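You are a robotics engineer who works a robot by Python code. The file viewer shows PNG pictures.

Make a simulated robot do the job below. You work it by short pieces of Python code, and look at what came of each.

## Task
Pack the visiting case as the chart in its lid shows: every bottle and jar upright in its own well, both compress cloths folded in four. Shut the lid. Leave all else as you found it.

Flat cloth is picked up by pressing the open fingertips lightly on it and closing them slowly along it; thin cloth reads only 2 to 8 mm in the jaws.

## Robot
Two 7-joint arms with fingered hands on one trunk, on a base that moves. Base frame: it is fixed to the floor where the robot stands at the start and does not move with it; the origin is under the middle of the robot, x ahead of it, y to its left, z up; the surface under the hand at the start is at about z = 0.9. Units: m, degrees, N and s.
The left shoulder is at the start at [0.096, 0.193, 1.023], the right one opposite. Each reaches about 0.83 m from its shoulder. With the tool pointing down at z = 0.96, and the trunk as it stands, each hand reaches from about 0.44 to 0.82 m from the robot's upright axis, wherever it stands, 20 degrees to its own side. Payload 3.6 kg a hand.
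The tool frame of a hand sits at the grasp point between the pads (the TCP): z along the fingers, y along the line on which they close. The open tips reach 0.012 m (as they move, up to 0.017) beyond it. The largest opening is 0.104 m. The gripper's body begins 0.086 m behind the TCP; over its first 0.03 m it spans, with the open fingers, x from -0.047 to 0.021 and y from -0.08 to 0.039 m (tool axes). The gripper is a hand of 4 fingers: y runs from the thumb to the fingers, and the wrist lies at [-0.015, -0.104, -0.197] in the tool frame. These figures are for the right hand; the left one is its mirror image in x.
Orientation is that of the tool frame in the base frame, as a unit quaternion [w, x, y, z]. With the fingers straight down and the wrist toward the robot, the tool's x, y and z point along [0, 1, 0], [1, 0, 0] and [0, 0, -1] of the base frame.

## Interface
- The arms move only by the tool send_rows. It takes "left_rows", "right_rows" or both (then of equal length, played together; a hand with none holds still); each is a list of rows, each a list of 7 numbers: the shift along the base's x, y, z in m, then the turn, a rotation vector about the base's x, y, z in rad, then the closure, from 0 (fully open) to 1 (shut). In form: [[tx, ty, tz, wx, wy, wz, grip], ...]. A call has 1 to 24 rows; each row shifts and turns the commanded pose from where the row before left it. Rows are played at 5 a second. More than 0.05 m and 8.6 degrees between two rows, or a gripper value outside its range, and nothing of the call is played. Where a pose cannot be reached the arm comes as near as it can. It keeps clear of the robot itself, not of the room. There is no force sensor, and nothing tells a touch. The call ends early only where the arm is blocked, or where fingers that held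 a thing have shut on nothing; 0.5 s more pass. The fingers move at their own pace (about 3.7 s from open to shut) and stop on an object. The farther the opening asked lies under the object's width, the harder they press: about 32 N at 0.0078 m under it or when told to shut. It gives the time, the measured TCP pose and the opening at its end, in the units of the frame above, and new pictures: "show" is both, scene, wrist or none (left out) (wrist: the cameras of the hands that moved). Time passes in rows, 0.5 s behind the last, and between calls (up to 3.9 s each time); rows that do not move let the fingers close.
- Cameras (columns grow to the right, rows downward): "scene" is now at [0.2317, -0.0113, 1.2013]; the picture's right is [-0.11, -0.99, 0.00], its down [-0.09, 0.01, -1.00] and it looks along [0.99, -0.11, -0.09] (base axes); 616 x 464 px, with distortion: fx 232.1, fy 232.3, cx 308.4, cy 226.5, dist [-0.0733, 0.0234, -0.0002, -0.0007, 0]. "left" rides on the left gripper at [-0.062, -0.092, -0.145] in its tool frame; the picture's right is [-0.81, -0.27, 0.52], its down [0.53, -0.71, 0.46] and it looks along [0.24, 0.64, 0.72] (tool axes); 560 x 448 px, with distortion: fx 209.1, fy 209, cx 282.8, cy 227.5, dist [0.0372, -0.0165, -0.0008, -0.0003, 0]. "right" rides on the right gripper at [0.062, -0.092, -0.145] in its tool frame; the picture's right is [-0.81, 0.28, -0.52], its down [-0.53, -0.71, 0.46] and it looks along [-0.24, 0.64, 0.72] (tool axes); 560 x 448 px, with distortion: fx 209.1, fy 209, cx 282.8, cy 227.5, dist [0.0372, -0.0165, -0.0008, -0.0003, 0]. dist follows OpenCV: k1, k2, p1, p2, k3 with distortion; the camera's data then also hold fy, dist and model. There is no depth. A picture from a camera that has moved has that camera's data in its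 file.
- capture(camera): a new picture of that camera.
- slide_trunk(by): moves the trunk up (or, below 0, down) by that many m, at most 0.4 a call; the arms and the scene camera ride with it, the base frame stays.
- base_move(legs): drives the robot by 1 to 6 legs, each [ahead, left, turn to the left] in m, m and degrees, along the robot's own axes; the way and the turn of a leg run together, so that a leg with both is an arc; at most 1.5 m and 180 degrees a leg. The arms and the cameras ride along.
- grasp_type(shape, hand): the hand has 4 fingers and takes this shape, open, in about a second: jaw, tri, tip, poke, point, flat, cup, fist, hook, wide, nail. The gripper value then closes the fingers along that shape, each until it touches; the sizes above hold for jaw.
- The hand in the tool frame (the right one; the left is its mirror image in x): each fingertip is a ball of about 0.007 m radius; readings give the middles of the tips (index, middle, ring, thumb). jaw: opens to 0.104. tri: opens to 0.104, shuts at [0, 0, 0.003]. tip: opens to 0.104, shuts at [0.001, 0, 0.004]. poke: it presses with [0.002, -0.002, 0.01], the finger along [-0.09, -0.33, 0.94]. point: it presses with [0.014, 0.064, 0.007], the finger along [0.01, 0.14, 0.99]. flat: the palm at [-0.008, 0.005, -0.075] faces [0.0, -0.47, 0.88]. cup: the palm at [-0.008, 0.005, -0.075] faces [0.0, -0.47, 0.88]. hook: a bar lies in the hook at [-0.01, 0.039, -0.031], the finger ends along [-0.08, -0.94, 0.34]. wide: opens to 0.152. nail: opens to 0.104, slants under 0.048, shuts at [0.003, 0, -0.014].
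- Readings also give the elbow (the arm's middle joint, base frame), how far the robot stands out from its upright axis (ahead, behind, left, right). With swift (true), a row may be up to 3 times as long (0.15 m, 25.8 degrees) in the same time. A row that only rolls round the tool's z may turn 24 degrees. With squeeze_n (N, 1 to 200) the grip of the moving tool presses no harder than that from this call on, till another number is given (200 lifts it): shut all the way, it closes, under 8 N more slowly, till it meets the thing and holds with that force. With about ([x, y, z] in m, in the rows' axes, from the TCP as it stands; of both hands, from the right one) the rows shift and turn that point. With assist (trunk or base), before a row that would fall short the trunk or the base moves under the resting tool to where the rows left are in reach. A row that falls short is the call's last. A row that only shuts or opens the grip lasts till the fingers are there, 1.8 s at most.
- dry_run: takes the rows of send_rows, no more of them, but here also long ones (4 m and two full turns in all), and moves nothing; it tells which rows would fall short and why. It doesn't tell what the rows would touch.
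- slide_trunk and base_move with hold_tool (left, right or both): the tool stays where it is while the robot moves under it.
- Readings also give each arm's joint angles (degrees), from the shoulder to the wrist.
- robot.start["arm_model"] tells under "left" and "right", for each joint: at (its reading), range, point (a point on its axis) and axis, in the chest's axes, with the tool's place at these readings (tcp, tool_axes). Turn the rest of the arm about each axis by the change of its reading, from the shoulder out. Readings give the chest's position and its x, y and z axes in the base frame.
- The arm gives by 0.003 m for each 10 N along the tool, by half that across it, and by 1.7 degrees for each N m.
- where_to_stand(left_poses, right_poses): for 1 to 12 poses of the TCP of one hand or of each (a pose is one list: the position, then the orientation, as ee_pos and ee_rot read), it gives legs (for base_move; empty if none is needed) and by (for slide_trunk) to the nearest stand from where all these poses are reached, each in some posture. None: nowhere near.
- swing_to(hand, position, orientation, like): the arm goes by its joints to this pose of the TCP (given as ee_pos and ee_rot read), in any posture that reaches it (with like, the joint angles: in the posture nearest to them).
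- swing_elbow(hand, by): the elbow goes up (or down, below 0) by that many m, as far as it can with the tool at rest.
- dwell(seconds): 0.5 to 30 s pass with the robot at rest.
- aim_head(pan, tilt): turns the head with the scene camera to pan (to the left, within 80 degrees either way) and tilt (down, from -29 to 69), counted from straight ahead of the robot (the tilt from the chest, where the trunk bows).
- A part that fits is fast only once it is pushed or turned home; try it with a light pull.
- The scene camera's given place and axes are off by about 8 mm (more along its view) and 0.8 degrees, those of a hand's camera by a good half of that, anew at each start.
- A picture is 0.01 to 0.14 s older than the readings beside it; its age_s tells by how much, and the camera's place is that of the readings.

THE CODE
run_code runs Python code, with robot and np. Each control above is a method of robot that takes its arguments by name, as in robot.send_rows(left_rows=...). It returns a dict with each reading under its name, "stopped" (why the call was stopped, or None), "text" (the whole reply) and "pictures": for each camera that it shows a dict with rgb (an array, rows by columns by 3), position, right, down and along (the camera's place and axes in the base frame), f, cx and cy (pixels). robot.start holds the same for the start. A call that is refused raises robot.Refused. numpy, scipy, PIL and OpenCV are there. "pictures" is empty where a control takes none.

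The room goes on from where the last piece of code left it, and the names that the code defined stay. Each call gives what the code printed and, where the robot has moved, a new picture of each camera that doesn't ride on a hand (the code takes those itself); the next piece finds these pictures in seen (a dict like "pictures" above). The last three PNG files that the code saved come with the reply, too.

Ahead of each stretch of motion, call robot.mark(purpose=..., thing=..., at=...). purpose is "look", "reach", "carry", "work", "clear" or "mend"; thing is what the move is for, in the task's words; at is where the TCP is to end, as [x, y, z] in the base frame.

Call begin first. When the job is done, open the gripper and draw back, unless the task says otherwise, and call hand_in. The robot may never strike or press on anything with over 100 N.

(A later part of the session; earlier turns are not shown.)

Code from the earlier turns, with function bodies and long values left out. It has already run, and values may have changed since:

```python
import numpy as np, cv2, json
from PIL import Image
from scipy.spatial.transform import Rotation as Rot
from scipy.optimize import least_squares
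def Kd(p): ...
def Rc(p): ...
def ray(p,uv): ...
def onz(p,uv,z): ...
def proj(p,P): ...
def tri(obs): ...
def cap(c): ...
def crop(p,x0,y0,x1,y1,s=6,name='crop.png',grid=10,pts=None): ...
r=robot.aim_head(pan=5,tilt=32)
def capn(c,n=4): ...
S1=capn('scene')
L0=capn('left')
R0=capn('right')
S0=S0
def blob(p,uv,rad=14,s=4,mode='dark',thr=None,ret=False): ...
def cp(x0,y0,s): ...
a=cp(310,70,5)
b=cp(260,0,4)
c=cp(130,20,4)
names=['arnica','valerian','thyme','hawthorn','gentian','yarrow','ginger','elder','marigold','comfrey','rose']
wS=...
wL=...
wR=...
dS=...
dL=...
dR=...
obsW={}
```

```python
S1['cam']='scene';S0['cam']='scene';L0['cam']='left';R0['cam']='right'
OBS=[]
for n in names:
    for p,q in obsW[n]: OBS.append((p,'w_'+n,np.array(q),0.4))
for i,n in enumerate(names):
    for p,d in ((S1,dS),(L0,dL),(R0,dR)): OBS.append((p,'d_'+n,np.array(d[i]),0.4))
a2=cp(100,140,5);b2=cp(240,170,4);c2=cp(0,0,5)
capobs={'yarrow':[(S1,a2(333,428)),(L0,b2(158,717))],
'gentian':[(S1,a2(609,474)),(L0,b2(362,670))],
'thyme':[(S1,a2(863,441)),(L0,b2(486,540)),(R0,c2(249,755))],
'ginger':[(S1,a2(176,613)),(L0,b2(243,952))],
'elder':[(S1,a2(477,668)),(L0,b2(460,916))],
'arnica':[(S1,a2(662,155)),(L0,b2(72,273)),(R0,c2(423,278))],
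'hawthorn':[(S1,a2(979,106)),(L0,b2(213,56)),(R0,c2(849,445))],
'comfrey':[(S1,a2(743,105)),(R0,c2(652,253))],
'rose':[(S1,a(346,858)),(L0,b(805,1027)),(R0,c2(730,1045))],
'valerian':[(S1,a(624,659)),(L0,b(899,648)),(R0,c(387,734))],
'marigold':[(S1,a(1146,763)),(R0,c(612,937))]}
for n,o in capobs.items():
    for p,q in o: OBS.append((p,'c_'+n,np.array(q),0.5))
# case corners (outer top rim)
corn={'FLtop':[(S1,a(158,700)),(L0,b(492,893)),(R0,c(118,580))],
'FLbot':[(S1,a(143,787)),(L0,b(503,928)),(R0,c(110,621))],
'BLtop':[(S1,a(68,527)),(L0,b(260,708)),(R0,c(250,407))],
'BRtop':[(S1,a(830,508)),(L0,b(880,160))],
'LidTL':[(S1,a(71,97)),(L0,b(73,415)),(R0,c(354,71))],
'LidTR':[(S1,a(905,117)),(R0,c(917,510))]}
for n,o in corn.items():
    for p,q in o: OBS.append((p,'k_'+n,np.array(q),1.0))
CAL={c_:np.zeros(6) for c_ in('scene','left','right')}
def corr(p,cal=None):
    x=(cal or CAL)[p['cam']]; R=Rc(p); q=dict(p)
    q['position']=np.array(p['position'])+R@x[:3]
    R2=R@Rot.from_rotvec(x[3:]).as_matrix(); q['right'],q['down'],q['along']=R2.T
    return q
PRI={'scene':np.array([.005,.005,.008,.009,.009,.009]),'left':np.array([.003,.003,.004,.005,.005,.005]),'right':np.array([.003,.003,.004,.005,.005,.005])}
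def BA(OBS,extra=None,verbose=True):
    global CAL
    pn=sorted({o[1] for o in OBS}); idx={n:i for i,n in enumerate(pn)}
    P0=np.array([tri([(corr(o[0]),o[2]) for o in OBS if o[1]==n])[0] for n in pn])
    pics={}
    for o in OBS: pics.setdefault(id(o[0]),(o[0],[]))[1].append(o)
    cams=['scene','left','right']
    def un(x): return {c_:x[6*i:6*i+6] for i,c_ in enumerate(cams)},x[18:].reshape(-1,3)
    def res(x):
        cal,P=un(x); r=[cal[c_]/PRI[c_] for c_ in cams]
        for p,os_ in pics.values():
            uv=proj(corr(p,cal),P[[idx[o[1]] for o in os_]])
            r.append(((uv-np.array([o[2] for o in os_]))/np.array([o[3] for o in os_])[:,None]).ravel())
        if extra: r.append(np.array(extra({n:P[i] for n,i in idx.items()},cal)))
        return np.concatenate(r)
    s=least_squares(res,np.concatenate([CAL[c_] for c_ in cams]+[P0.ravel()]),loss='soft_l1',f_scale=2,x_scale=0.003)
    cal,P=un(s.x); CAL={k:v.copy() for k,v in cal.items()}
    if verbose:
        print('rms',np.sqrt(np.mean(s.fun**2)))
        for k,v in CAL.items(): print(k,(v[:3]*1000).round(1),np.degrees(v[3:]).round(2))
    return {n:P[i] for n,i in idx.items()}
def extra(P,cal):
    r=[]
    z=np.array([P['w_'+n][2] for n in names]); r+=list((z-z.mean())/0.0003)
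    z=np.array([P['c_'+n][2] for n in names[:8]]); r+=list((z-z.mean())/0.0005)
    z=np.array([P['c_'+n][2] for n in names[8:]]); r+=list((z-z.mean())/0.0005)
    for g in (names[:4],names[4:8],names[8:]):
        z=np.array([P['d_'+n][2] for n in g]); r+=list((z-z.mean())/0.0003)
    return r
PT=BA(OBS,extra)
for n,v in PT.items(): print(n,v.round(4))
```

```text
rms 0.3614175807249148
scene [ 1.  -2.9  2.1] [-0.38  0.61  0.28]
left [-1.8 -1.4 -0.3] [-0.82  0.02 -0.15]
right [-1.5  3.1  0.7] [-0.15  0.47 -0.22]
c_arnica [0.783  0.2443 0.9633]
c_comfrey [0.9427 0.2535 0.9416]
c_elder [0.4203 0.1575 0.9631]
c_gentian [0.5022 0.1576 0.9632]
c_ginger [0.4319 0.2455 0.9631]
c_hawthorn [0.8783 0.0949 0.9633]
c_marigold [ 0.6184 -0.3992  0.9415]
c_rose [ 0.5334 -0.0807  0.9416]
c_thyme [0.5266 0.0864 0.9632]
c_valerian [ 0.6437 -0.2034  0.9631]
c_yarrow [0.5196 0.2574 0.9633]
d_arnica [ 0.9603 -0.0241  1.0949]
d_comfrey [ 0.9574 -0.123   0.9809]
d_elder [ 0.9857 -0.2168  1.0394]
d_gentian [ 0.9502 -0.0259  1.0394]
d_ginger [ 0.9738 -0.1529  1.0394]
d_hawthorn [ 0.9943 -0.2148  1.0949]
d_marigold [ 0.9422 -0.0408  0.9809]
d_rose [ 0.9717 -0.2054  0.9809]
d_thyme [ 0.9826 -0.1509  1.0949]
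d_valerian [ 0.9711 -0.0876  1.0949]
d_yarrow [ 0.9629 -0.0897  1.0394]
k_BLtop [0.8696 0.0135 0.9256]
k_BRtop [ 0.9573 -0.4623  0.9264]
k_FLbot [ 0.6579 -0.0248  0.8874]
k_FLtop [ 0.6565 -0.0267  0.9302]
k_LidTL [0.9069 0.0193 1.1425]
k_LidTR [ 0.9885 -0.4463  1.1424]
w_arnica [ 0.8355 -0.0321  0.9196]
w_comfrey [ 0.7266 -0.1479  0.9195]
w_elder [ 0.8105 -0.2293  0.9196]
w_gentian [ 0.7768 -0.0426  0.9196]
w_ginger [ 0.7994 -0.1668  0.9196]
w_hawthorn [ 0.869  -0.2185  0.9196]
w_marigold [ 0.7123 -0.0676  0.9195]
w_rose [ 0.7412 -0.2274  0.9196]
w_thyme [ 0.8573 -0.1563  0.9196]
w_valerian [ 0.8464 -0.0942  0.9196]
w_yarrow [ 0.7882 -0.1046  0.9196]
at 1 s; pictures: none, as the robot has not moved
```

```python
def ortho(p,z,x0=0.3,x1=1.1,y0=-0.6,y1=0.6,res=0.001,name=None,grid=0.1,pts=None):
    xs=np.arange(x1,x0,-res); ys=np.arange(y1,y0,-res)
    X,Y=np.meshgrid(xs,ys,indexing='ij'); P=np.stack([X.ravel(),Y.ravel(),np.full(X.size,z)],1)
    q=corr(p); uv=proj(q,P).astype(np.float32)
    cc=(P-q['position'])@Rc(q); bad=(cc[:,2]<=0.01)|((cc[:,0]**2+cc[:,1]**2)>3.5*cc[:,2]**2); uv[bad]=-10
    im=cv2.remap(p['rgb'],uv[:,0].reshape(X.shape),uv[:,1].reshape(X.shape),cv2.INTER_CUBIC)
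    if grid:
        for x in np.arange(np.ceil(x0/grid)*grid,x1,grid):
            r_=int(round((x1-x)/res)); cv2.putText(im,f'{x:.2f}',(2,r_-2),0,0.4,(255,255,0),1)
            for y in np.arange(np.ceil(y0/grid)*grid,y1,grid):
                c_=int(round((y1-y)/res)); cv2.drawMarker(im,(c_,r_),(255,255,0),cv2.MARKER_CROSS,7,1)
        for y in np.arange(np.ceil(y0/grid)*grid,y1,grid):
            c_=int(round((y1-y)/res)); cv2.putText(im,f'{y:.2f}',(c_-14,12),0,0.4,(255,255,0),1)
    if pts is not None:
        for q_ in pts: cv2.circle(im,(int(round((y1-q_[1])/res)),int(round((x1-q_[0])/res))),3,(255,0,255),-1)
    if name: Image.fromarray(im).save(name)
    return im
def circfit(P):
    A=np.c_[2*P[:,:2],np.ones(len(P))]; s=np.linalg.lstsq(A,(P[:,:2]**2).sum(1),rcond=None)[0]
    return s[:2],np.sqrt(s[2]+s[0]**2+s[1]**2)
for i in (4,5,6,7,8,9,10):
    q,e,cont=blob(L0,wL[i],rad=18 if i>7 else 12,ret=True)
    P=np.array([onz(corr(L0),u,0.9196) for u in cont[::4]]); print(names[i],circfit(P))
for n,uv in (('rose',b(805,1027)),('thyme',b2(486,540)),('gentian',b2(362,670)),('ginger',b2(243,952))):
    q,e,cont=blob(L0,uv,rad=24,mode='col',thr=35,ret=True)
    P=np.array([onz(corr(L0),u,PT['c_'+n][2]) for u in cont[::4]]); print('cap',n,circfit(P))
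ortho(S1,0.887,name='a.png',y1=0.6,y0=-0.65);ortho(L0,0.887,name='b.png',y1=0.6,y0=-0.65);ortho(R0,0.887,name='c.png',y1=0.6,y0=-0.65)
```

```text
gentian (array([ 0.77720594, -0.04230064]), np.float64(0.01601486457020317))
yarrow (array([ 0.78841777, -0.10431357]), np.float64(0.01618848775197184))
ginger (array([ 0.79946491, -0.16662513]), np.float64(0.016129133021480908))
elder (array([ 0.81061107, -0.22874171]), np.float64(0.01611923448706013))
marigold (array([ 0.71318074, -0.06719959]), np.float64(0.02150541747062084))
comfrey (array([ 0.72747435, -0.14743228]), np.float64(0.021687686876898093))
rose (array([ 0.74163368, -0.22744973]), np.float64(0.02182705195018767))
cap rose (array([ 0.53438564, -0.0808171 ]), np.float64(0.02058597645318016))
cap thyme (array([0.52683579, 0.08624654]), np.float64(0.010426020347418073))
cap gentian (array([0.50224575, 0.15732655]), np.float64(0.01014127473940541))
cap ginger (array([0.43330416, 0.24426244]), np.float64(0.012265945086307677))
at 1 s; pictures: a.png, b.png, c.png
```

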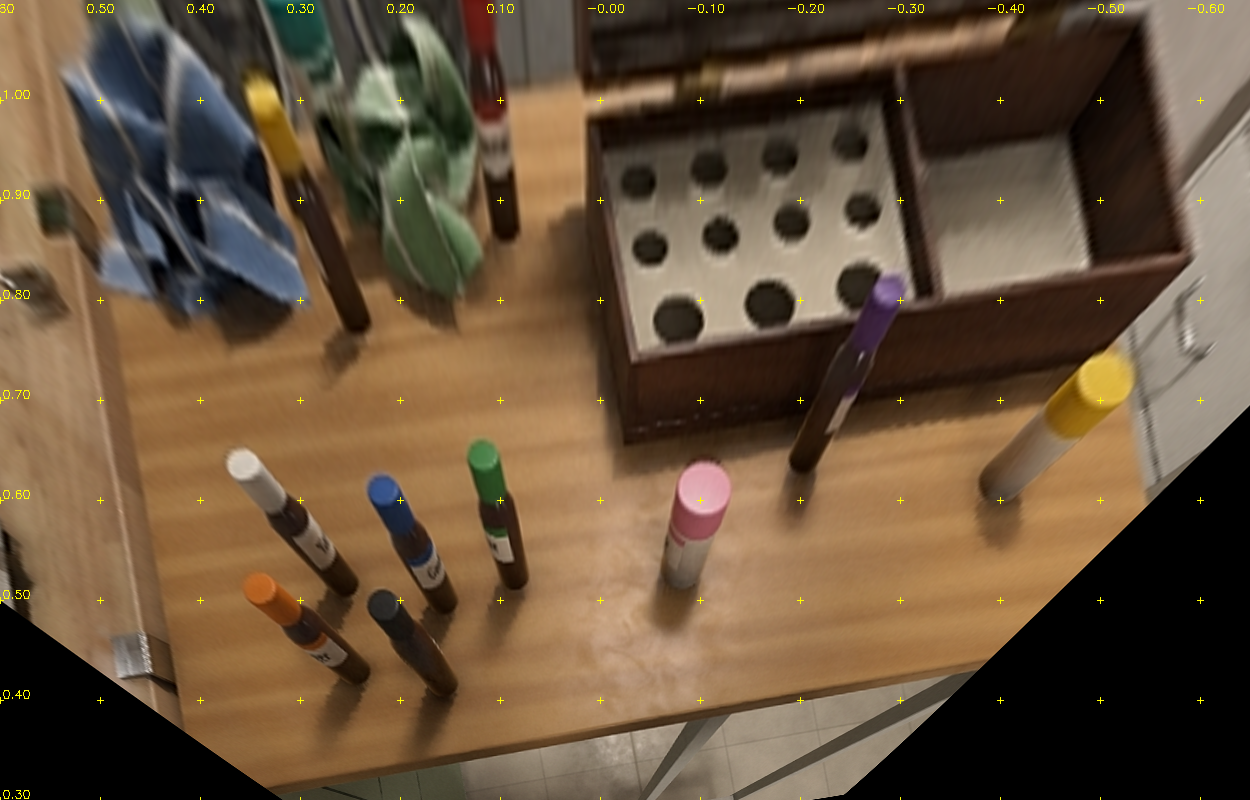

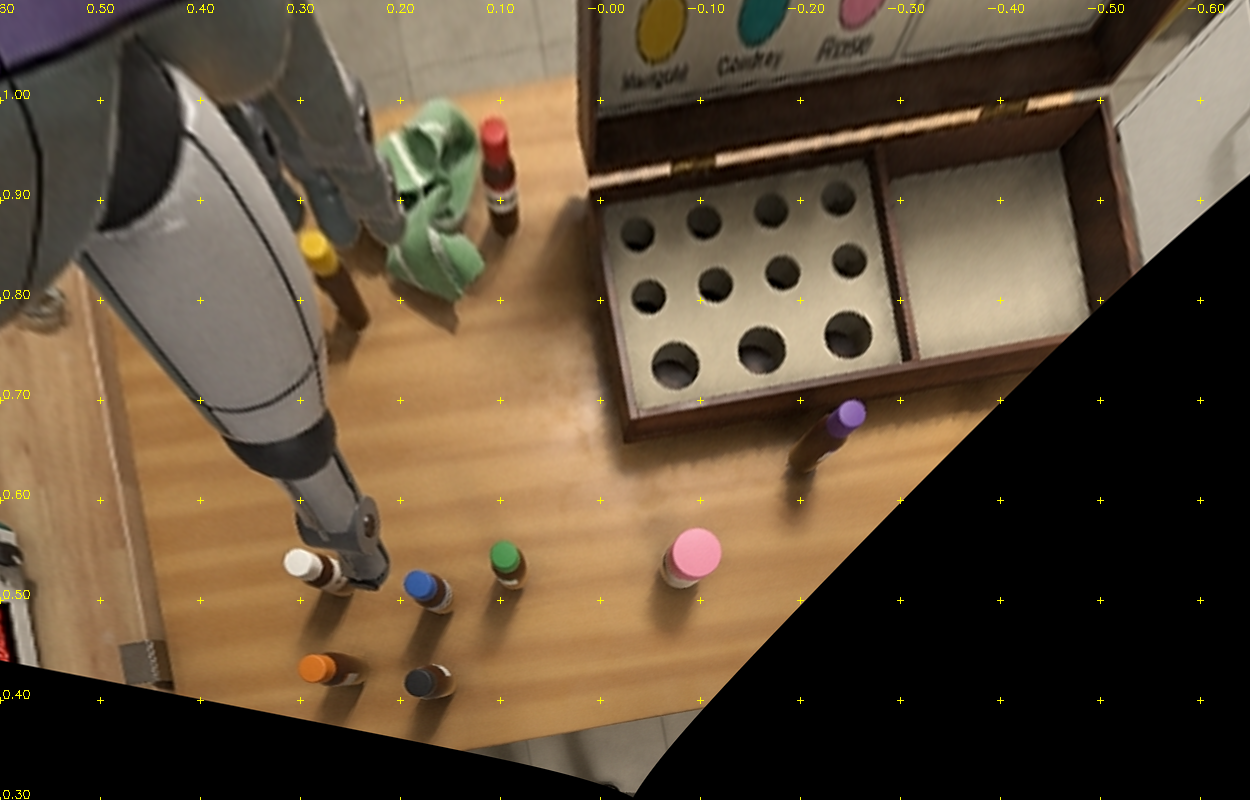

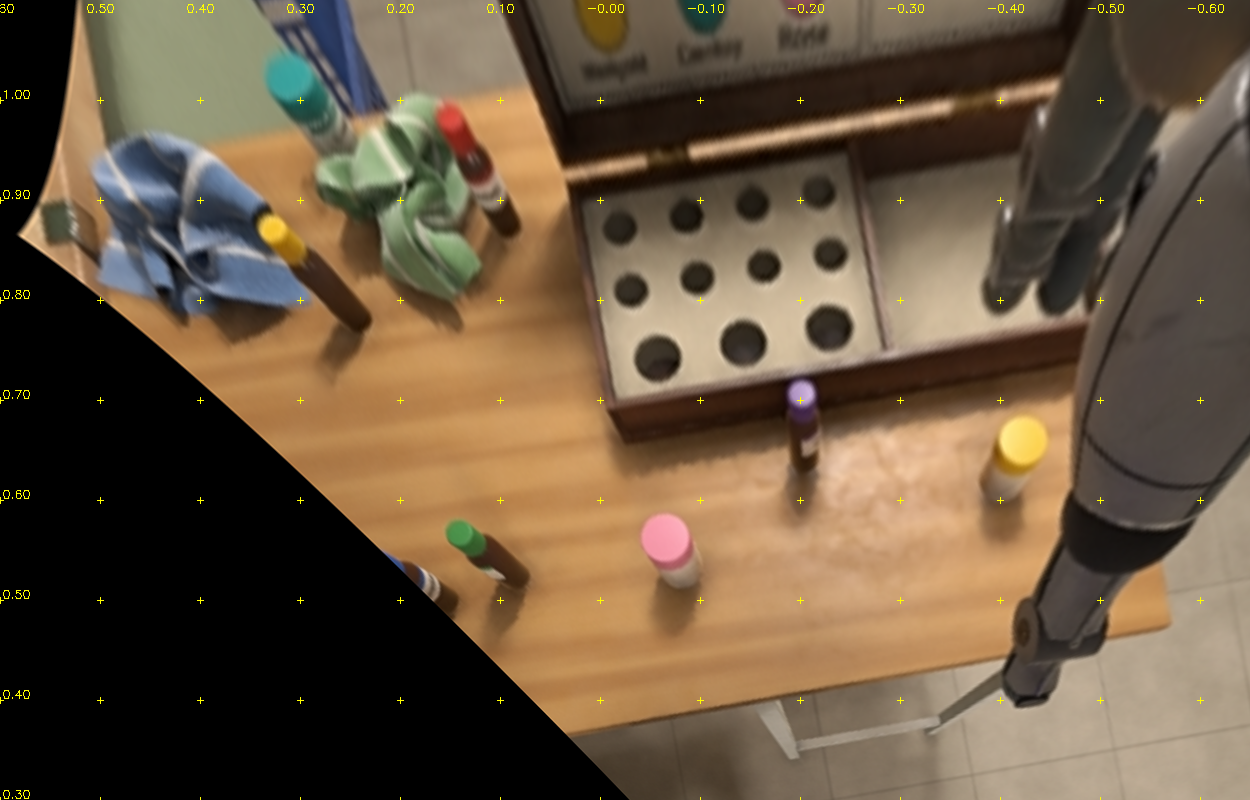

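```python
import time
crop(R0,0,250,330,448,4,'a.png')
crop(S1,0,300,616,464,2,'b.png',grid=20)
ortho(R0,0.0,x0=-0.4,x1=1.3,y0=-1.0,y1=1.0,res=0.002,name='c.png',grid=0.2)
qd=[0,0.7071,0.7071,0]
def pose(p,q=qd): return list(map(float,p))+list(q)
for hand in('left','right'):
  for n in ['w_arnica','w_hawthorn','w_marigold','c_comfrey','c_hawthorn','c_elder','c_ginger','c_marigold']:
    p=PT[n].copy();p[2]=0.96
    r=robot.where_to_stand(**{hand+'_poses':[pose(p)]})
    print(hand,n,{k:v for k,v in r.items() if k not in('pictures','text','stopped')})
```

```text
left w_arnica {'legs': [[0.225, 0.075, 0.0], [0.0, 0.0, -15.0]], 'by': 0.0}
left w_hawthorn {'legs': [[0.225, -0.375, 0.0]], 'by': 0.0}
left w_marigold {'legs': [[0.15, 0.0, 0.0]], 'by': 0.0}
left c_comfrey {'legs': [[0.225, 0.075, 0.0], [0.0, 0.0, -15.0]], 'by': 0.0}
left c_hawthorn {'legs': [[0.225, 0.075, 0.0], [0.0, 0.0, -15.0]], 'by': 0.0}
left c_elder {'legs': [], 'by': 0.0}
left c_ginger {'legs': [], 'by': 0.0}
left c_marigold {'legs': [[0.075, -0.3, 0.0]], 'by': 0.0}
right w_arnica {'legs': [[0.225, 0.075, 0.0]], 'by': 0.0}
right w_hawthorn {'legs': [[0.225, 0.075, 0.0]], 'by': 0.0}
right w_marigold {'legs': [[0.075, 0.0, 0.0]], 'by': 0.0}
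right c_comfrey {'legs': [[0.3, 0.225, 0.0], [0.0, 0.0, 15.0]], 'by': 0.2}
right c_hawthorn {'legs': [[0.225, 0.15, 0.0]], 'by': 0.0}
right c_elder {'legs': [], 'by': 0.0}
right c_ginger {'legs': [[0.0, 0.075, 0.0]], 'by': 0.0}
right c_marigold {'legs': [[0.075, 0.0, 0.0]], 'by': 0.0}
at 1 s; pictures: scene, a.png, b.png, c.png
```

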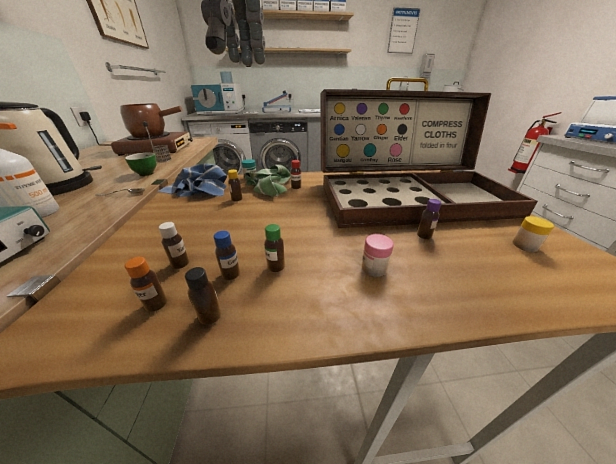

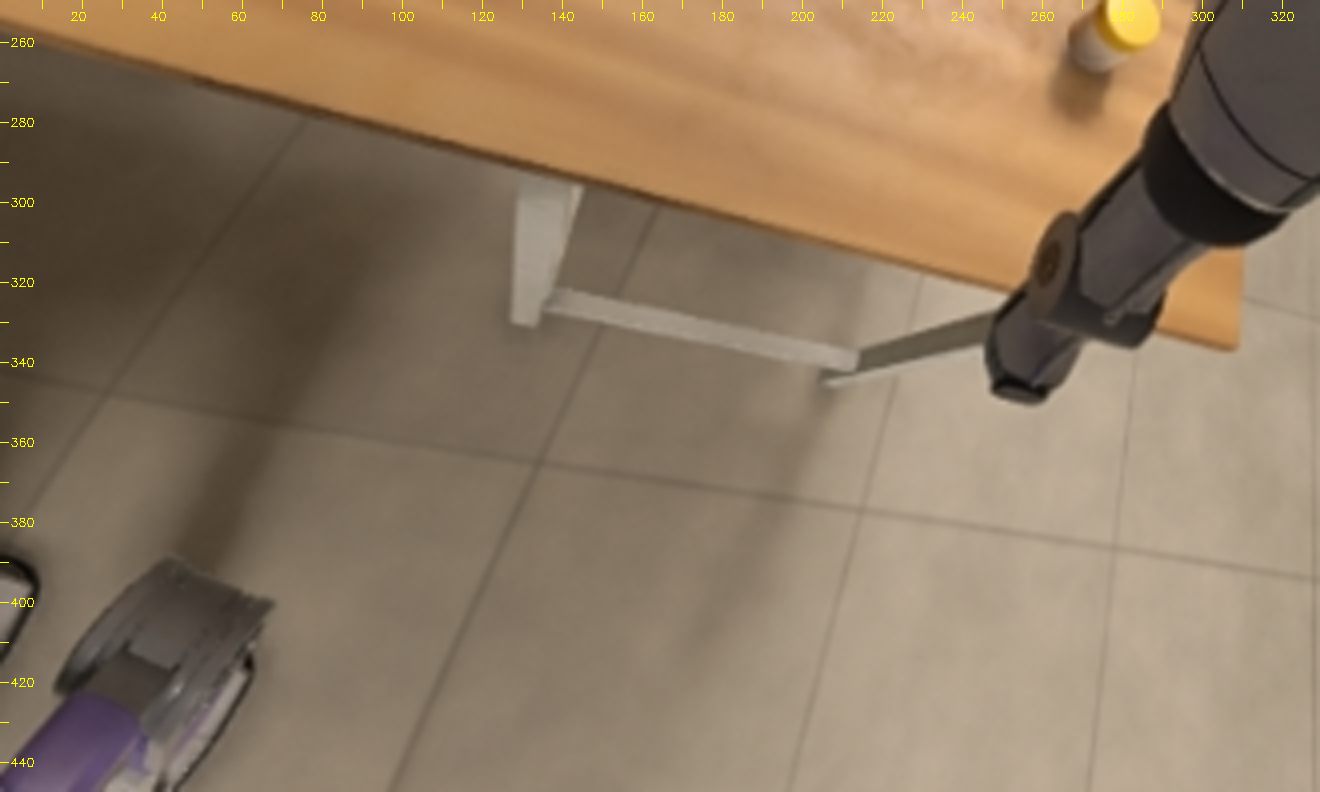

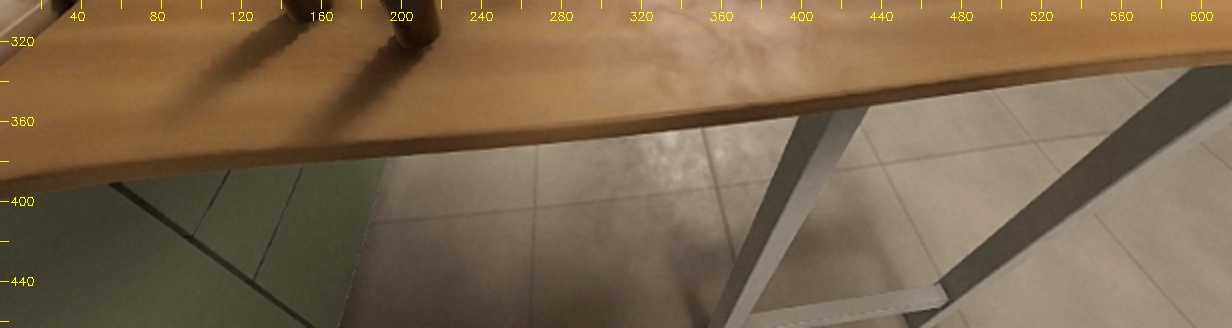

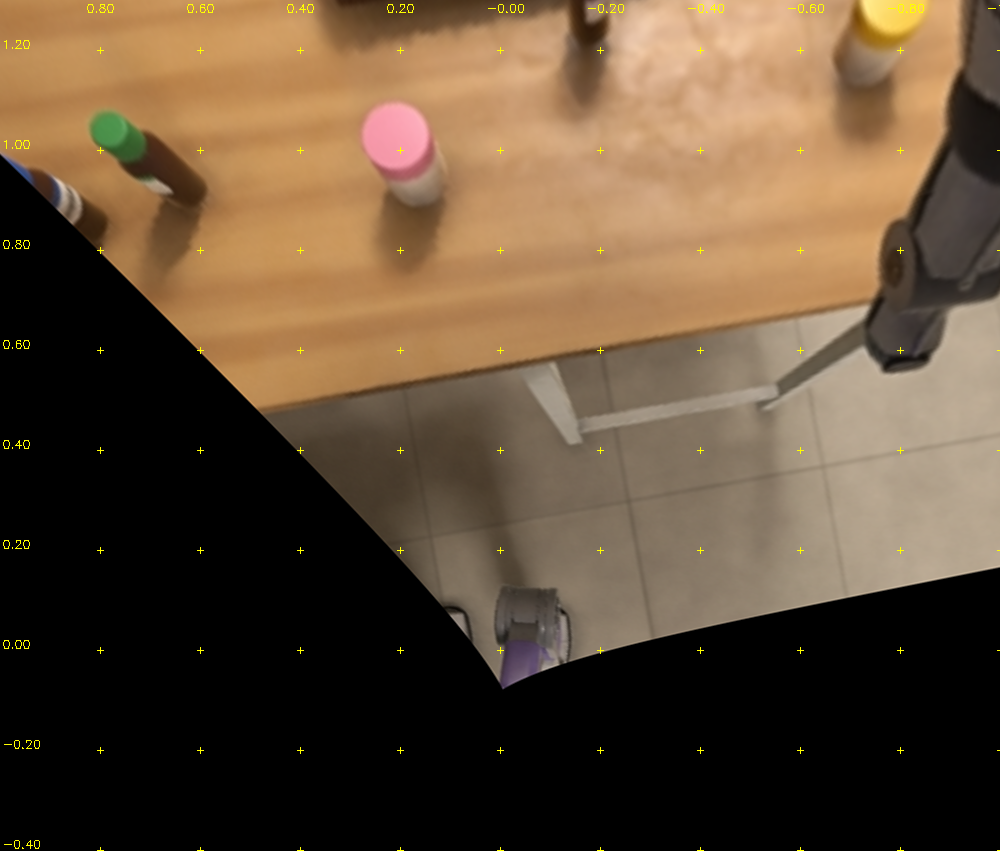

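```python
AM=robot.start['arm_model']
def Rdown(yaw,tilt=0,roll=0):
    R0_=np.array([[0,1,0],[1,0,0],[0,0,-1.]]).T
    return Rot.from_euler('z',yaw,degrees=True).as_matrix()@R0_@Rot.from_euler('x',-tilt,degrees=True).as_matrix()@Rot.from_euler('y',roll,degrees=True).as_matrix()
def quat(R):
    q=Rot.from_matrix(R).as_quat(); return [float(q[3]),float(q[0]),float(q[1]),float(q[2])]
def Rq(q): return Rot.from_quat([q[1],q[2],q[3],q[0]]).as_matrix()
print(Rdown(0,30)[:,2],Rdown(0,0,30)[:,2])
def pose(p,R): return list(map(float,p))+quat(R)
def W(n,z=0.96): p=PT[n].copy();p[2]=z;return p
def ws(**k):
    r=robot.where_to_stand(**k); return (r.get('legs'),r.get('by'))
for n in names:
    out=[]
    for hand,sh in(('left',np.array([0.2,0.19])),('right',np.array([0.2,-0.19]))):
        ps=[]
        for m in('c_','w_'):
            p=W(m+n); yaw=np.degrees(np.arctan2(p[1]-sh[1],p[0]-sh[0])); ps.append(pose(p,Rdown(yaw)))
        out.append(ws(**{hand+'_poses':ps}))
    print(n,out)
print(robot.where_to_stand(right_poses=[pose(W('w_hawthorn'),Rdown(0))])['text'])
```

```text
[ 0.5        0.        -0.8660254] [ 0.         0.5       -0.8660254]
arnica [([[0.15, 0.0, 0.0], [0.0, 0.0, -15.0]], 0.0), ([[0.225, 0.15, 0.0]], 0.0)]
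valerian [([[0.15, 0.0, 0.0], [0.0, 0.0, -30.0]], 0.0), ([[0.225, 0.075, 0.0]], 0.0)]
thyme [([[0.225, -0.375, 0.0]], 0.0), ([[0.15, 0.0, 0.0], [0.0, 0.0, 15.0]], 0.0)]
hawthorn [([[0.15, 0.0, 0.0], [0.0, 0.0, -60.0]], 0.0), ([[0.225, 0.075, 0.0], [0.0, 0.0, 15.0]], 0.0)]
gentian [([[0.075, -0.075, 0.0], [0.0, 0.0, -15.0]], 0.0), ([[0.15, 0.0, 0.0]], 0.0)]
yarrow [([[0.075, -0.075, 0.0], [0.0, 0.0, -30.0]], 0.0), ([[0.15, 0.0, 0.0]], 0.0)]
ginger [([[0.15, -0.3, 0.0]], 0.0), ([[0.15, 0.0, 0.0]], 0.0)]
elder [([[0.225, -0.375, 0.0]], 0.0), ([[0.15, 0.0, 0.0], [0.0, 0.0, 15.0]], 0.1)]
marigold [([[0.075, -0.3, 0.0]], 0.0), ([[0.075, 0.0, 0.0]], 0.0)]
comfrey [([[0.225, 0.075, 0.0], [0.0, 0.0, -15.0]], 0.0), ([[0.3, 0.225, 0.0], [0.0, 0.0, 15.0]], 0.2)]
rose [([[0.075, -0.075, 0.0], [0.0, 0.0, -30.0]], 0.0), ([[0.075, 0.0, 0.0]], 0.0)]
legs: [[0.225, 0.075, 0.0]]
by: 0.0
at 1 s; pictures: scene
```

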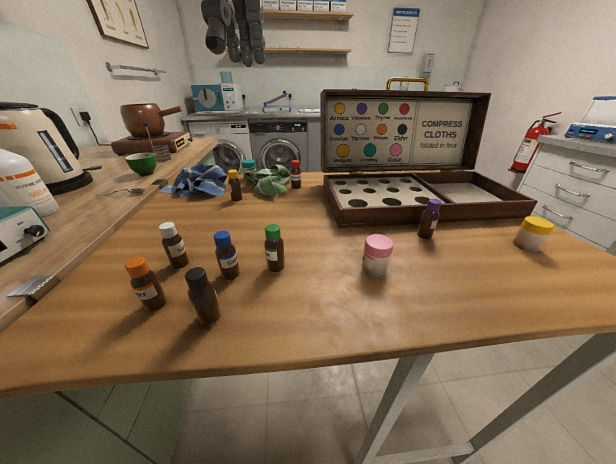

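```python
def fk(hand,q,full=False):
    m=AM[hand]; R=np.eye(3); t=np.zeros(3); pts=[];axs=[]
    for i in range(7):
        p=np.array(m['point'][i]);ax=np.array(m['axis'][i]);ax=ax/np.linalg.norm(ax)
        pts.append(R@p+t);axs.append(R@ax)
        Ri=Rot.from_rotvec(ax*np.radians(q[i]-m['at'][i])).as_matrix()
        t=t+R@(p-Ri@p); R=R@Ri
    P=R@np.array(m['tcp'])+t; T=R@np.array(m['tool_axes']).T
    return (P,T,np.array(pts),np.array(axs)) if full else (P,T)
def chest(r): return np.array(r['chest position']),np.array(r['chest axes']).T
C0=chest(robot.start)
for h in('left','right'):
    P,T=fk(h,AM[h]['at']); print(C0[0]+C0[1]@P,(C0[1]@T).round(2))
def ik(hand,P,R,C,q0,margin=3,w=0.0005):
    lo,hi=np.array(AM[hand]['range']).T; lo=lo+margin;hi=hi-margin
    Pc=C[1].T@(np.array(P)-C[0]);Rc_=C[1].T@R
    q=np.clip(np.array(q0,float),lo,hi)
    for it in range(120):
        p,T,pts,axs=fk(hand,q,True)
        u,s,vt=np.linalg.svd(T);T=u@vt
        e=np.r_[Pc-p,0.3*Rot.from_matrix(Rc_@T.T).as_rotvec()]
        if np.linalg.norm(e)<2e-4: break
        J=np.r_[np.cross(axs,p-pts).T,0.3*axs.T]
        free=np.ones(7,bool)
        for _ in range(3):
            Jf=J*free; dq=Jf.T@np.linalg.solve(Jf@Jf.T+1e-4*np.eye(6),e)
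            bad=((q<=lo)&(dq<0))|((q>=hi)&(dq>0))
            if not bad.any(): break
            free&=~bad
        dq=np.degrees(dq); m_=np.abs(dq).max()
        if m_>15: dq*=15/m_
        q=np.clip(q+dq,lo,hi)
    return q,np.linalg.norm(e),C[0]+C[1]@pts[3]
def rad(n,sh,z=0.96,d=0):
    p=W(n,z); return pose(p,Rdown(np.degrees(np.arctan2(p[1]-sh[1],p[0]-sh[0]))+d))
shR=(0.27,-0.15);shL=(0.27,0.22)
print(ws(right_poses=[rad(n,shR) for n in['c_elder','c_ginger','c_yarrow','c_gentian','c_thyme','w_thyme','w_elder','w_gentian','c_rose']]))
print(ws(right_poses=[rad(n,shR) for n in['c_elder','c_ginger','c_yarrow','c_gentian','w_elder','w_gentian','c_rose']]))
print(ws(right_poses=[rad(n,shR) for n in['c_thyme','w_thyme','c_valerian','w_valerian','c_rose','c_marigold','w_hawthorn','c_hawthorn']]))
print(ws(right_poses=[rad(n,shR) for n in['c_thyme','w_thyme','c_valerian','w_valerian','c_rose','c_marigold','w_hawthorn','c_hawthorn']],left_poses=[rad(n,shL) for n in['c_arnica','w_arnica','c_comfrey','w_comfrey']]))
print(ws(right_poses=[rad(n,shR) for n in['c_thyme','w_thyme','c_valerian','w_valerian','c_rose','c_marigold','w_hawthorn','c_hawthorn','c_elder','c_ginger']]))
print(ws(left_poses=[rad(n,shL) for n in['c_arnica','w_arnica','c_comfrey','w_comfrey','c_gentian','w_gentian','c_yarrow','w_yarrow']]))
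```

```text
[0.5220955 0.0988    1.1979065] [[ 0.  1.  0.]
 [ 1. -0. -0.]
 [-0.  0. -1.]]
[ 0.39598425 -0.2802      1.2420915 ] [[-0.  1.  0.]
 [ 1.  0. -0.]
 [-0.  0. -1.]]
([[0.075, 0.0, 0.0], [0.0, 0.0, 15.0]], 0.0)
([[0.075, 0.0, 0.0], [0.0, 0.0, 15.0]], 0.0)
([[0.15, 0.15, 0.0]], 0.0)
(None, None)
([[0.075, -0.075, 0.0], [0.0, 0.0, 60.0]], -0.1)
([[0.15, 0.075, 0.0], [0.0, 0.0, -60.0]], -0.1)
at 1 s; pictures: scene
```

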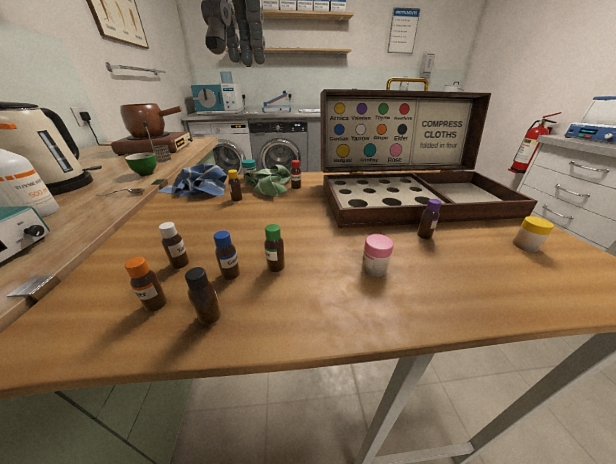

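```python
ST=robot.start
def cur(h): return np.array(ST[h+'_ee_pos']),Rq(ST[h+'_ee_rot'])
def dry(h,P,R,base=(0,0,0),show=True):
    B=Rot.from_euler('z',base[2],degrees=True).as_matrix()
    P=B.T@(np.array(P)-[base[0],base[1],0]);R=B.T@R
    p0,R0_=cur(h)
    row=list(P-p0)+list(Rot.from_matrix(R@R0_.T).as_rotvec())+[0.5]
    r=robot.dry_run(**{h+'_rows':[[float(x) for x in row]]})
    return r
t=time.time()
r=dry('right',W('c_elder'),Rdown(60),(0.075,0,15)); print(r['text'],r.keys(),time.time()-t)
r=dry('right',W('c_elder'),Rdown(60),(0.15,0,10)); print(r['text'])
r=dry('right',W('c_ginger'),Rdown(70),(0.15,0,10)); print(r['text'])
r=dry('right',W('w_thyme'),Rdown(5),(0.075,0,15)); print(r['text'])
r=dry('right',W('w_thyme'),Rdown(5),(0.12,0,15)); print(r['text'])
r=dry('left',W('c_comfrey',0.94),Rdown(0),(0.17,0.08,0)); print(r['text'])
```

```text
right hand would fall short: row 1 (row 1: the arm would meet the robot's body; short by 0.16 m and 16.0 degrees; another posture of the arm reaches the last pose; with assist the robot looks for a place from which the rows are in reach)
right fingertips at the last pose, as now bent (base frame): [[0.411, 0.108, 0.957], [0.424, 0.097, 0.956], [0.436, 0.085, 0.96], [0.333, 0.021, 0.958]] dict_keys(['stopped', 'text', 'right hand would fall short', 'right fingertips at the last pose, as now bent (base frame)', 'pictures']) 0.1350383758544922
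right hand would fall short: row 1 (row 1: the arm would meet the robot's body; short by 0.239 m and 24.0 degrees; the last pose is in reach with the trunk moved by 0.05 m; with assist the robot looks for a place from which the rows are in reach)
right fingertips at the last pose, as now bent (base frame): [[0.326, 0.156, 0.957], [0.34, 0.146, 0.956], [0.353, 0.135, 0.96], [0.256, 0.063, 0.958]]
right hand would fall short: row 1 (row 1: the arm would meet the robot's body; short by 0.321 m and 35.0 degrees; another posture of the arm reaches the last pose; with assist the robot looks for a place from which the rows are in reach)
right fingertips at the last pose, as now bent (base frame): [[0.344, 0.246, 0.957], [0.359, 0.238, 0.956], [0.374, 0.23, 0.96], [0.291, 0.142, 0.958]]
every row is in reach
right fingertips at the last pose, as now bent (base frame): [[0.773, -0.358, 0.957], [0.771, -0.375, 0.956], [0.768, -0.391, 0.96], [0.657, -0.343, 0.958]]
every row is in reach
right fingertips at the last pose, as now bent (base frame): [[0.73, -0.346, 0.957], [0.728, -0.363, 0.956], [0.725, -0.38, 0.96], [0.614, -0.332, 0.958]]
every row is in reach
left fingertips at the last pose, as now bent (base frame): [[0.831, 0.168, 0.937], [0.832, 0.185, 0.936], [0.833, 0.202, 0.94], [0.714, 0.173, 0.938]]
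at 1 s; pictures: scene
```

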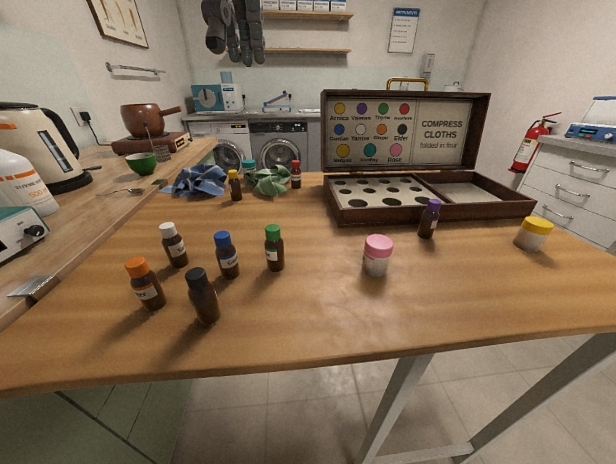

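```python
def upd(r,show=True):
    global ST
    ST=r
    if show:
        print('t',r['time'],'stopped:',r['stopped'])
        for h in('left','right'):
            print(h,r[h+'_ee_pos'],r[h+'_ee_rot'],'open',r[h+'_opening'],'q',r[h+'_joint angles'],'elb',r[h+'_elbow'])
    return r
robot.mark(purpose='reach',thing='working height for the bottles',at=[0.396,-0.28,1.242])
r=upd(robot.slide_trunk(by=0.15,hold_tool='both'))
print(r['text'])
```

```text
t 4.2 stopped: None
left [0.522, 0.0986, 1.1974] [0.001, 0.708, 0.706, 0.0] open 0.1037 q [143.1, 37.0, -78.2, 102.0, 81.2, -96.1, 63.5] elb [0.311, 0.358, 1.281]
right [0.3957, -0.2801, 1.2417] [0.001, 0.707, 0.707, 0.001] open 0.1037 q [37.2, 120.9, 30.3, 116.4, 113.7, -76.9, 39.0] elb [0.07, -0.453, 1.339]
time: 4.2
left_ee_pos: [0.522, 0.0986, 1.1974]
left_ee_rot: [0.001, 0.708, 0.706, 0.0]
left_opening: 0.1037
left_shape: jaw
left_fingertips: [[-0.0063, 0.0575, 0.0034], [0.0106, 0.0586, 0.0041], [0.0287, 0.0602, 0.0], [0.0, -0.0589, 0.0017]]
left_joint angles: [143.1, 37.0, -78.2, 102.0, 81.2, -96.1, 63.5]
left_elbow: [0.311, 0.358, 1.281]
right_ee_pos: [0.3957, -0.2801, 1.2417]
right_ee_rot: [0.001, 0.707, 0.707, 0.001]
right_opening: 0.1037
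right_shape: jaw
right_fingertips: [[0.0062, 0.0577, 0.0027], [-0.0111, 0.0587, 0.0039], [-0.0282, 0.0591, 0.0006], [0.0002, -0.0587, 0.002]]
right_joint angles: [37.2, 120.9, 30.3, 116.4, 113.7, -76.9, 39.0]
right_elbow: [0.07, -0.453, 1.339]
trunk travel left (down, up): [-0.401, 0.136]
robot x, y, heading: [-0.0016, 0.0007, 0.0]
stands out: [0.6, 0.26, 0.43, 0.53]
chest position: [0.0535, -0.0, 1.1738]
chest axes: [[0.8793, 0.0, -0.4762], [0.0, 1.0, 0.0], [0.4762, 0.0, 0.8793]]
head pan, tilt: [5.0, 31.9]
at 4 s; pictures: scene
```

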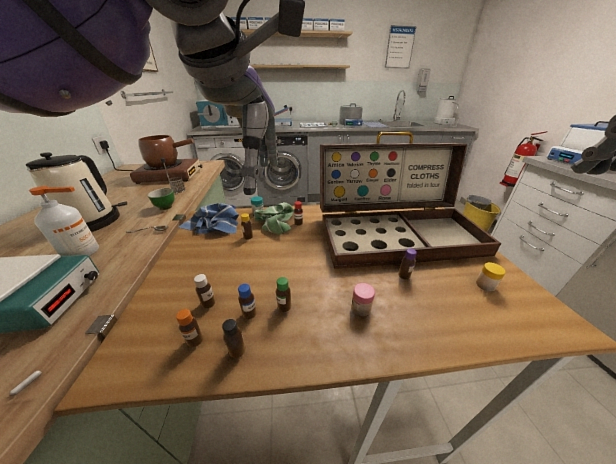

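```python
def shot(c,n=4):
    p=capn(c,n); p['cam']=c; p['st']=ST; return p
S2=shot('scene'); print({k:v for k,v in S2.items() if k not in('rgb','st')})
keys=[k for k in PT]
crop(S2,300,125,520,330,5,'a.png',pts=proj(corr(S2),np.array([PT[k] for k in keys])))
crop(S2,160,185,320,365,5,'b.png',pts=proj(corr(S2),np.array([PT[k] for k in keys])))
def shoulder(h,base):
    C=chest(ST); s=C[0]+C[1]@np.array([0.02,0.1926 if h=='left' else -0.1926,0])
    return Rot.from_euler('z',base[2],degrees=True).as_matrix()@s+[base[0],base[1],0]
def test(h,n,base,z=0.957,d=0):
    p=W(n,z); s=shoulder(h,base); yaw=np.degrees(np.arctan2(p[1]-s[1],p[0]-s[0]))+d
    t=dry(h,p,Rdown(yaw),base)['text'].split('\n')[0]
    return f"{n} d={np.hypot(*(p-s)[:2]):.3f} yaw={yaw:.0f} "+('OK' if 'every row' in t else t[38:150])
for base in [(0.13,0.03,10),(0.16,0.08,10)]:
    print(base)
    for n in names:
        for m in('c_','w_'): print('  R',test('right',m+n,base))
```

```text
{'position': array([0.1939, 0.0086, 1.2991]), 'right': array([ 0.0876, -0.9962,  0.    ]), 'down': array([-0.5266, -0.0463, -0.8489]), 'along': array([ 0.8456,  0.0744, -0.5286]), 'f': 232.1, 'cx': 308.4, 'cy': 226.5, 'fy': 232.3, 'dist': array([-0.0733,  0.0234, -0.0002, -0.0007,  0.    ]), 'model': 'radial', 'age_s': 0.026, 'cam': 'scene'}
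(0.13, 0.03, 10)
  R c_arnica d=0.675 yaw=35 w 1: joint 2 at its end (1 is at the shoulder); short by 0.206 m and 9.0 degrees; another posture of the arm rea
  R w_arnica d=0.613 yaw=11 OK
  R c_valerian d=0.414 yaw=-8 OK
  R w_valerian d=0.615 yaw=5 OK
  R c_thyme d=0.375 yaw=39 OK
  R w_thyme d=0.624 yaw=-1 OK
  R c_hawthorn d=0.689 yaw=21 w 1: joint 2 at its end (1 is at the shoulder); short by 0.123 m and 3.0 degrees; another posture of the arm rea
  R w_hawthorn d=0.640 yaw=-6 OK
  R c_gentian d=0.406 yaw=49 w 1: joint 2 at its end (1 is at the shoulder); short by 0.055 m and 5.0 degrees; another posture of the arm rea
  R w_gentian d=0.553 yaw=11 OK
  R c_yarrow d=0.496 yaw=55 w 1: joint 2 at its end (1 is at the shoulder); short by 0.168 m and 14.0 degrees; another posture of the arm re
  R w_yarrow d=0.556 yaw=4 OK
  R c_ginger d=0.440 yaw=63 w 1: joint 2 at its end (1 is at the shoulder); short by 0.169 m and 18.0 degrees; another posture of the arm re
  R w_ginger d=0.566 yaw=-2 OK
  R c_elder d=0.358 yaw=58 w 1: joint 4 at its end (1 is at the shoulder); short by 0.251 m and 26.0 degrees; another posture of the arm re
  R w_elder d=0.583 yaw=-8 OK
  R c_marigold d=0.460 yaw=-33 OK
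  R w_marigold d=0.485 yaw=9 OK
  R c_comfrey d=0.815 yaw=29 w 1: joint 2 at its end (1 is at the shoulder); short by 0.306 m and 9.0 degrees; no clear posture reaches the l
  R w_comfrey d=0.493 yaw=-0 OK
  R c_rose d=0.307 yaw=13 w 1: joint 4 at its end (1 is at the shoulder); short by 0.128 m and 1.0 degrees; the last pose is in reach with
  R w_rose d=0.514 yaw=-9 OK
(0.16, 0.08, 10)
  R c_arnica d=0.622 yaw=33 w 1: joint 2 at its end (1 is at the shoulder); short by 0.14 m and 6.0 degrees; another posture of the arm reac
  R w_arnica d=0.576 yaw=7 OK
  R c_valerian d=0.395 yaw=-16 OK
  R w_valerian d=0.583 yaw=0 OK
  R c_thyme d=0.321 yaw=35 w 1: joint 4 at its end (1 is at the shoulder); short by 0.169 m and 11.0 degrees; the last pose is in reach wit
  R w_thyme d=0.597 yaw=-6 OK
  R c_hawthorn d=0.644 yaw=17 w 1: joint 2 at its end (1 is at the shoulder); short by 0.053 m and 1.0 degrees; another posture of the arm rea
  R w_hawthorn d=0.618 yaw=-11 OK
  R c_gentian d=0.349 yaw=47 w 1: joint 4 at its end (1 is at the shoulder); short by 0.193 m and 17.0 degrees; another posture of the arm re
  R w_gentian d=0.516 yaw=6 OK
  R c_yarrow d=0.438 yaw=54 w 1: joint 2 at its end (1 is at the shoulder); short by 0.116 m and 11.0 degrees; another posture of the arm re
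  R w_yarrow d=0.525 yaw=-1 OK
  R c_ginger d=0.382 yaw=64 w 1: joint 4 at its end (1 is at the shoulder); short by 0.271 m and 29.0 degrees; another posture of the arm re
  R w_ginger d=0.540 yaw=-7 OK
  R c_elder d=0.299 yaw=58 w 1: joint 4 at its end (1 is at the shoulder); short by 0.265 m and 29.0 degrees; the last pose is in reach wit
  R w_elder d=0.563 yaw=-14 OK
  R c_marigold d=0.466 yaw=-40 OK
  R w_marigold d=0.450 yaw=4 OK
  R c_comfrey d=0.765 yaw=27 w 1: joint 2 at its end (1 is at the shoulder); short by 0.242 m and 8.0 degrees; no clear posture reaches the l
  R w_comfrey d=0.466 yaw=-6 OK
  R c_rose d=0.270 yaw=4 w 1: joint 4 at its end (1 is at the shoulder); short by 0.147 m and 3.0 degrees; the last pose is in reach with
  R w_rose d=0.495 yaw=-15 OK
at 4 s; pictures: scene, a.png, b.png
```

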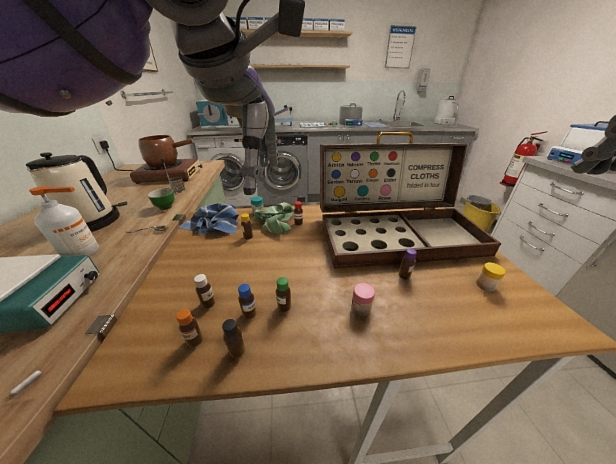

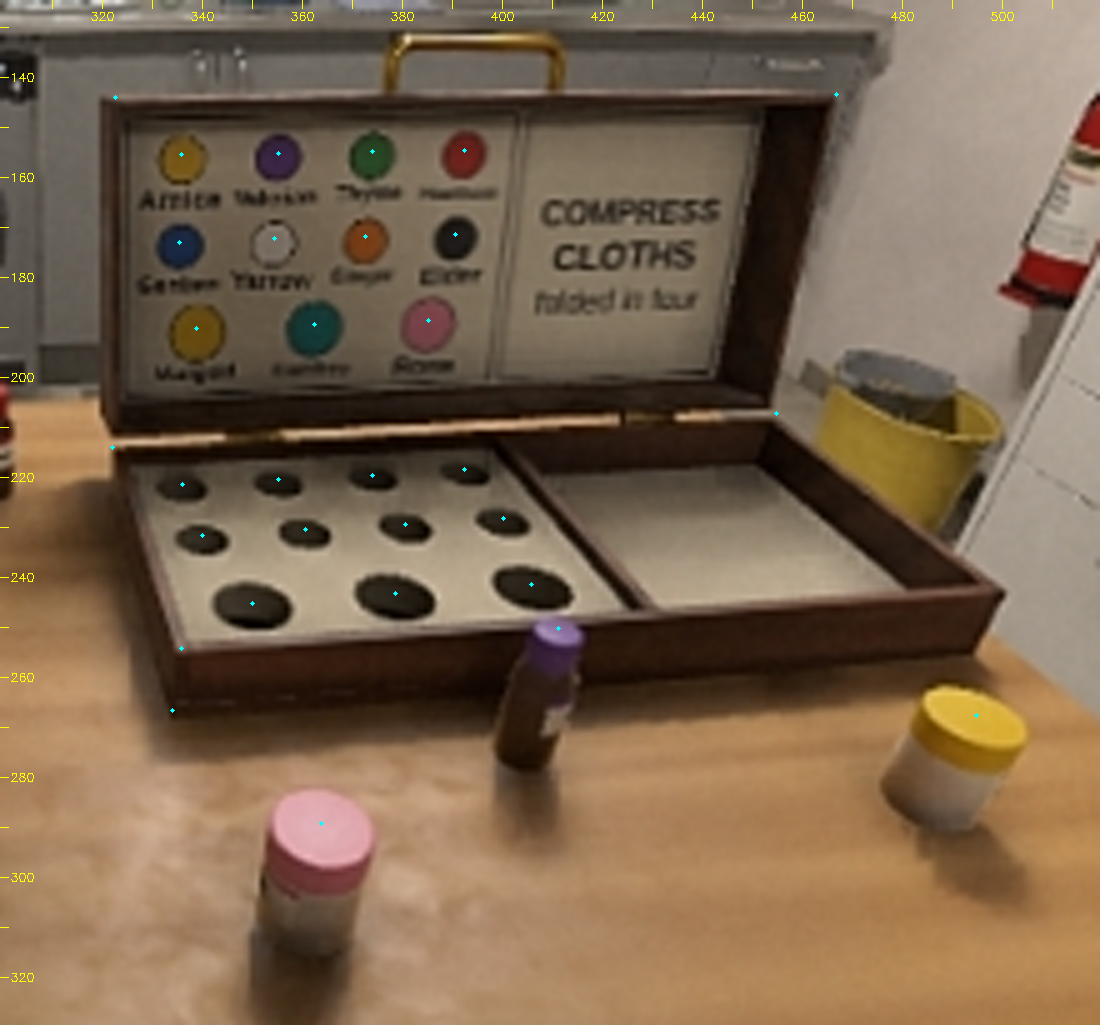

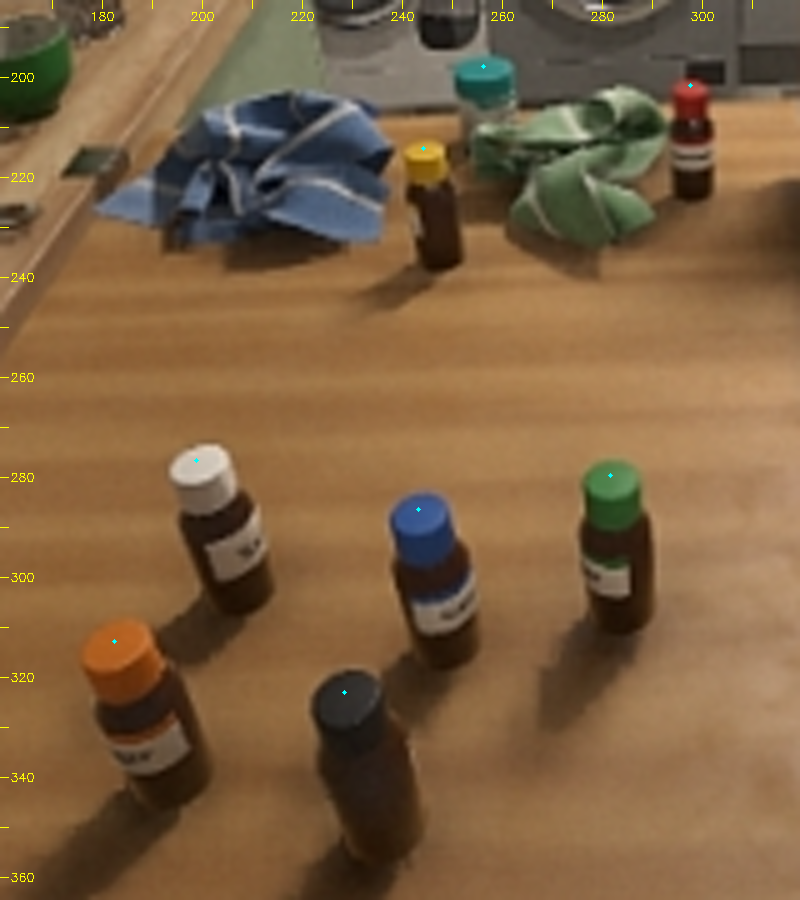

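```python
a3=cp(300,125,5);b3=cp(160,185,5)
for n,q in zip(names,[(182,488),(279,484),(373,479),(465,474),(202,540),(305,534),(405,528),(503,522),(253,606),(395,597),(532,588)]): OBS.append((S2,'w_'+n,np.array(a3(*q)),0.4))
for n,q in zip(names,[(182,159),(278,157),(372,156),(464,155),(180,246),(274,244),(365,241),(456,238),(197,333),(314,329),(429,324)]): OBS.append((S2,'d_'+n,np.array(a3(*q)),0.4))
for n,q in dict(valerian=a3(559,632),rose=a3(323,827),marigold=a3(972,718),comfrey=b3(484,68),hawthorn=b3(691,88),arnica=b3(424,151),yarrow=b3(200,465),gentian=b3(420,514),thyme=b3(611,479),ginger=b3(118,646),elder=b3(347,697)).items(): OBS.append((S2,'c_'+n,np.array(q),0.5))
PT=BA(OBS,extra)
for n in names: print(n,PT['c_'+n].round(4),PT['w_'+n].round(4))
def chestAt(base,C=None):
    C=C or chest(ST); B=Rot.from_euler('z',base[2],degrees=True).as_matrix()
    return B@C[0]+[base[0],base[1],0],B@C[1]
def posture(h,P,R,C):
    out=[]
    sg=1 if h=='left' else -1
    for q0 in ([100,30,-60*sg,90,80,-80,50],[60,30,-60*sg,90,80,-80,50],[130,50,-70*sg,90,80,-80,50],[80,60,-20*sg,90,100,-80,30]):
        q,e,el=ik(h,P,R,C,q0)
        if e<1e-3: out.append((q.round(0),el.round(2)))
    return out
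for n in ['c_elder','c_ginger','w_thyme']:
  base=(0.13,0.03,10);p=W(n);s=shoulder('right',base);yaw=np.degrees(np.arctan2(p[1]-s[1],p[0]-s[0]))
  for q0 in ([100,30,-60,90,80,-80,50],[100,30,60,90,-80,-80,-50],[130,50,-70,90,80,-80,50],[80,60,-20,90,100,-80,30]):
    q,e,el=ik('right',p,Rdown(yaw),chestAt(base),q0); print(n,q.round(),round(e,4),el.round(2))
```

```text
rms 0.3585223733284001
scene [ 2.3 -6.4  1.9] [-0.33  0.54  0.3 ]
left [-0.2 -1.2 -1.9] [-0.87  0.   -0.15]
right [-3.6  1.7  1.4] [-0.08  0.36 -0.21]
arnica [0.775  0.2397 0.9704] [ 0.8263 -0.0319  0.9274]
valerian [ 0.6381 -0.2004  0.9701] [ 0.8369 -0.0929  0.9274]
thyme [0.5231 0.0842 0.9703] [ 0.8476 -0.1539  0.9274]
hawthorn [0.8686 0.0929 0.9704] [ 0.8591 -0.2149  0.9274]
gentian [0.499  0.1541 0.9703] [ 0.7687 -0.0422  0.9274]
yarrow [0.5161 0.252  0.9704] [ 0.7798 -0.1032  0.9274]
ginger [0.4299 0.2402 0.9702] [ 0.7908 -0.1642  0.9274]
elder [0.4186 0.1539 0.9702] [ 0.8018 -0.2254  0.9274]
marigold [ 0.6135 -0.3919  0.9488] [ 0.7055 -0.0669  0.9274]
comfrey [0.9327 0.2493 0.949 ] [ 0.7195 -0.1456  0.9274]
rose [ 0.5299 -0.08    0.949 ] [ 0.7337 -0.2238  0.9274]
c_elder [102.  19. -79. 141.  50. -91.  66.] 0.0056 [ 0.54 -0.17  1.09]
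c_elder [ 167.  -20.  144.  141.  -89.  -87. -150.] 0.2347 [ 0.43 -0.02  1.37]
c_elder [116.  21. -90. 141.  53. -80.  75.] 0.0056 [ 0.55 -0.18  1.15]
c_elder [  91.   16.  -70.  141.   46. -101.   58.] 0.0056 [ 0.52 -0.16  1.03]
c_ginger [104.   7. -81. 125.  50. -86.  59.] 0.0 [ 0.53 -0.1   1.09]
c_ginger [ 167.  -20.  144.  141.  -89.  -92. -153.] 0.3034 [ 0.43 -0.02  1.37]
c_ginger [116.   8. -90. 125.  54. -75.  68.] 0.0 [ 0.54 -0.11  1.15]
c_ginger [ 94.   5. -73. 125.  45. -94.  52.] 0.0 [ 0.52 -0.1   1.04]
w_thyme [103.  46. -65.  76.  54. -71.  38.] 0.0 [ 0.5  -0.31  1.11]
w_thyme [ 95. -16.  51.  76. -38. -81. -32.] 0.0 [ 0.51 -0.03  1.06]
w_thyme [113.  48. -82.  76.  61. -64.  43.] 0.0001 [ 0.5  -0.32  1.15]
w_thyme [ 94.  42. -49.  76.  46. -76.  33.] 0.0001 [ 0.5  -0.3   1.08]
at 4 s; pictures: none, as the robot has not moved
```

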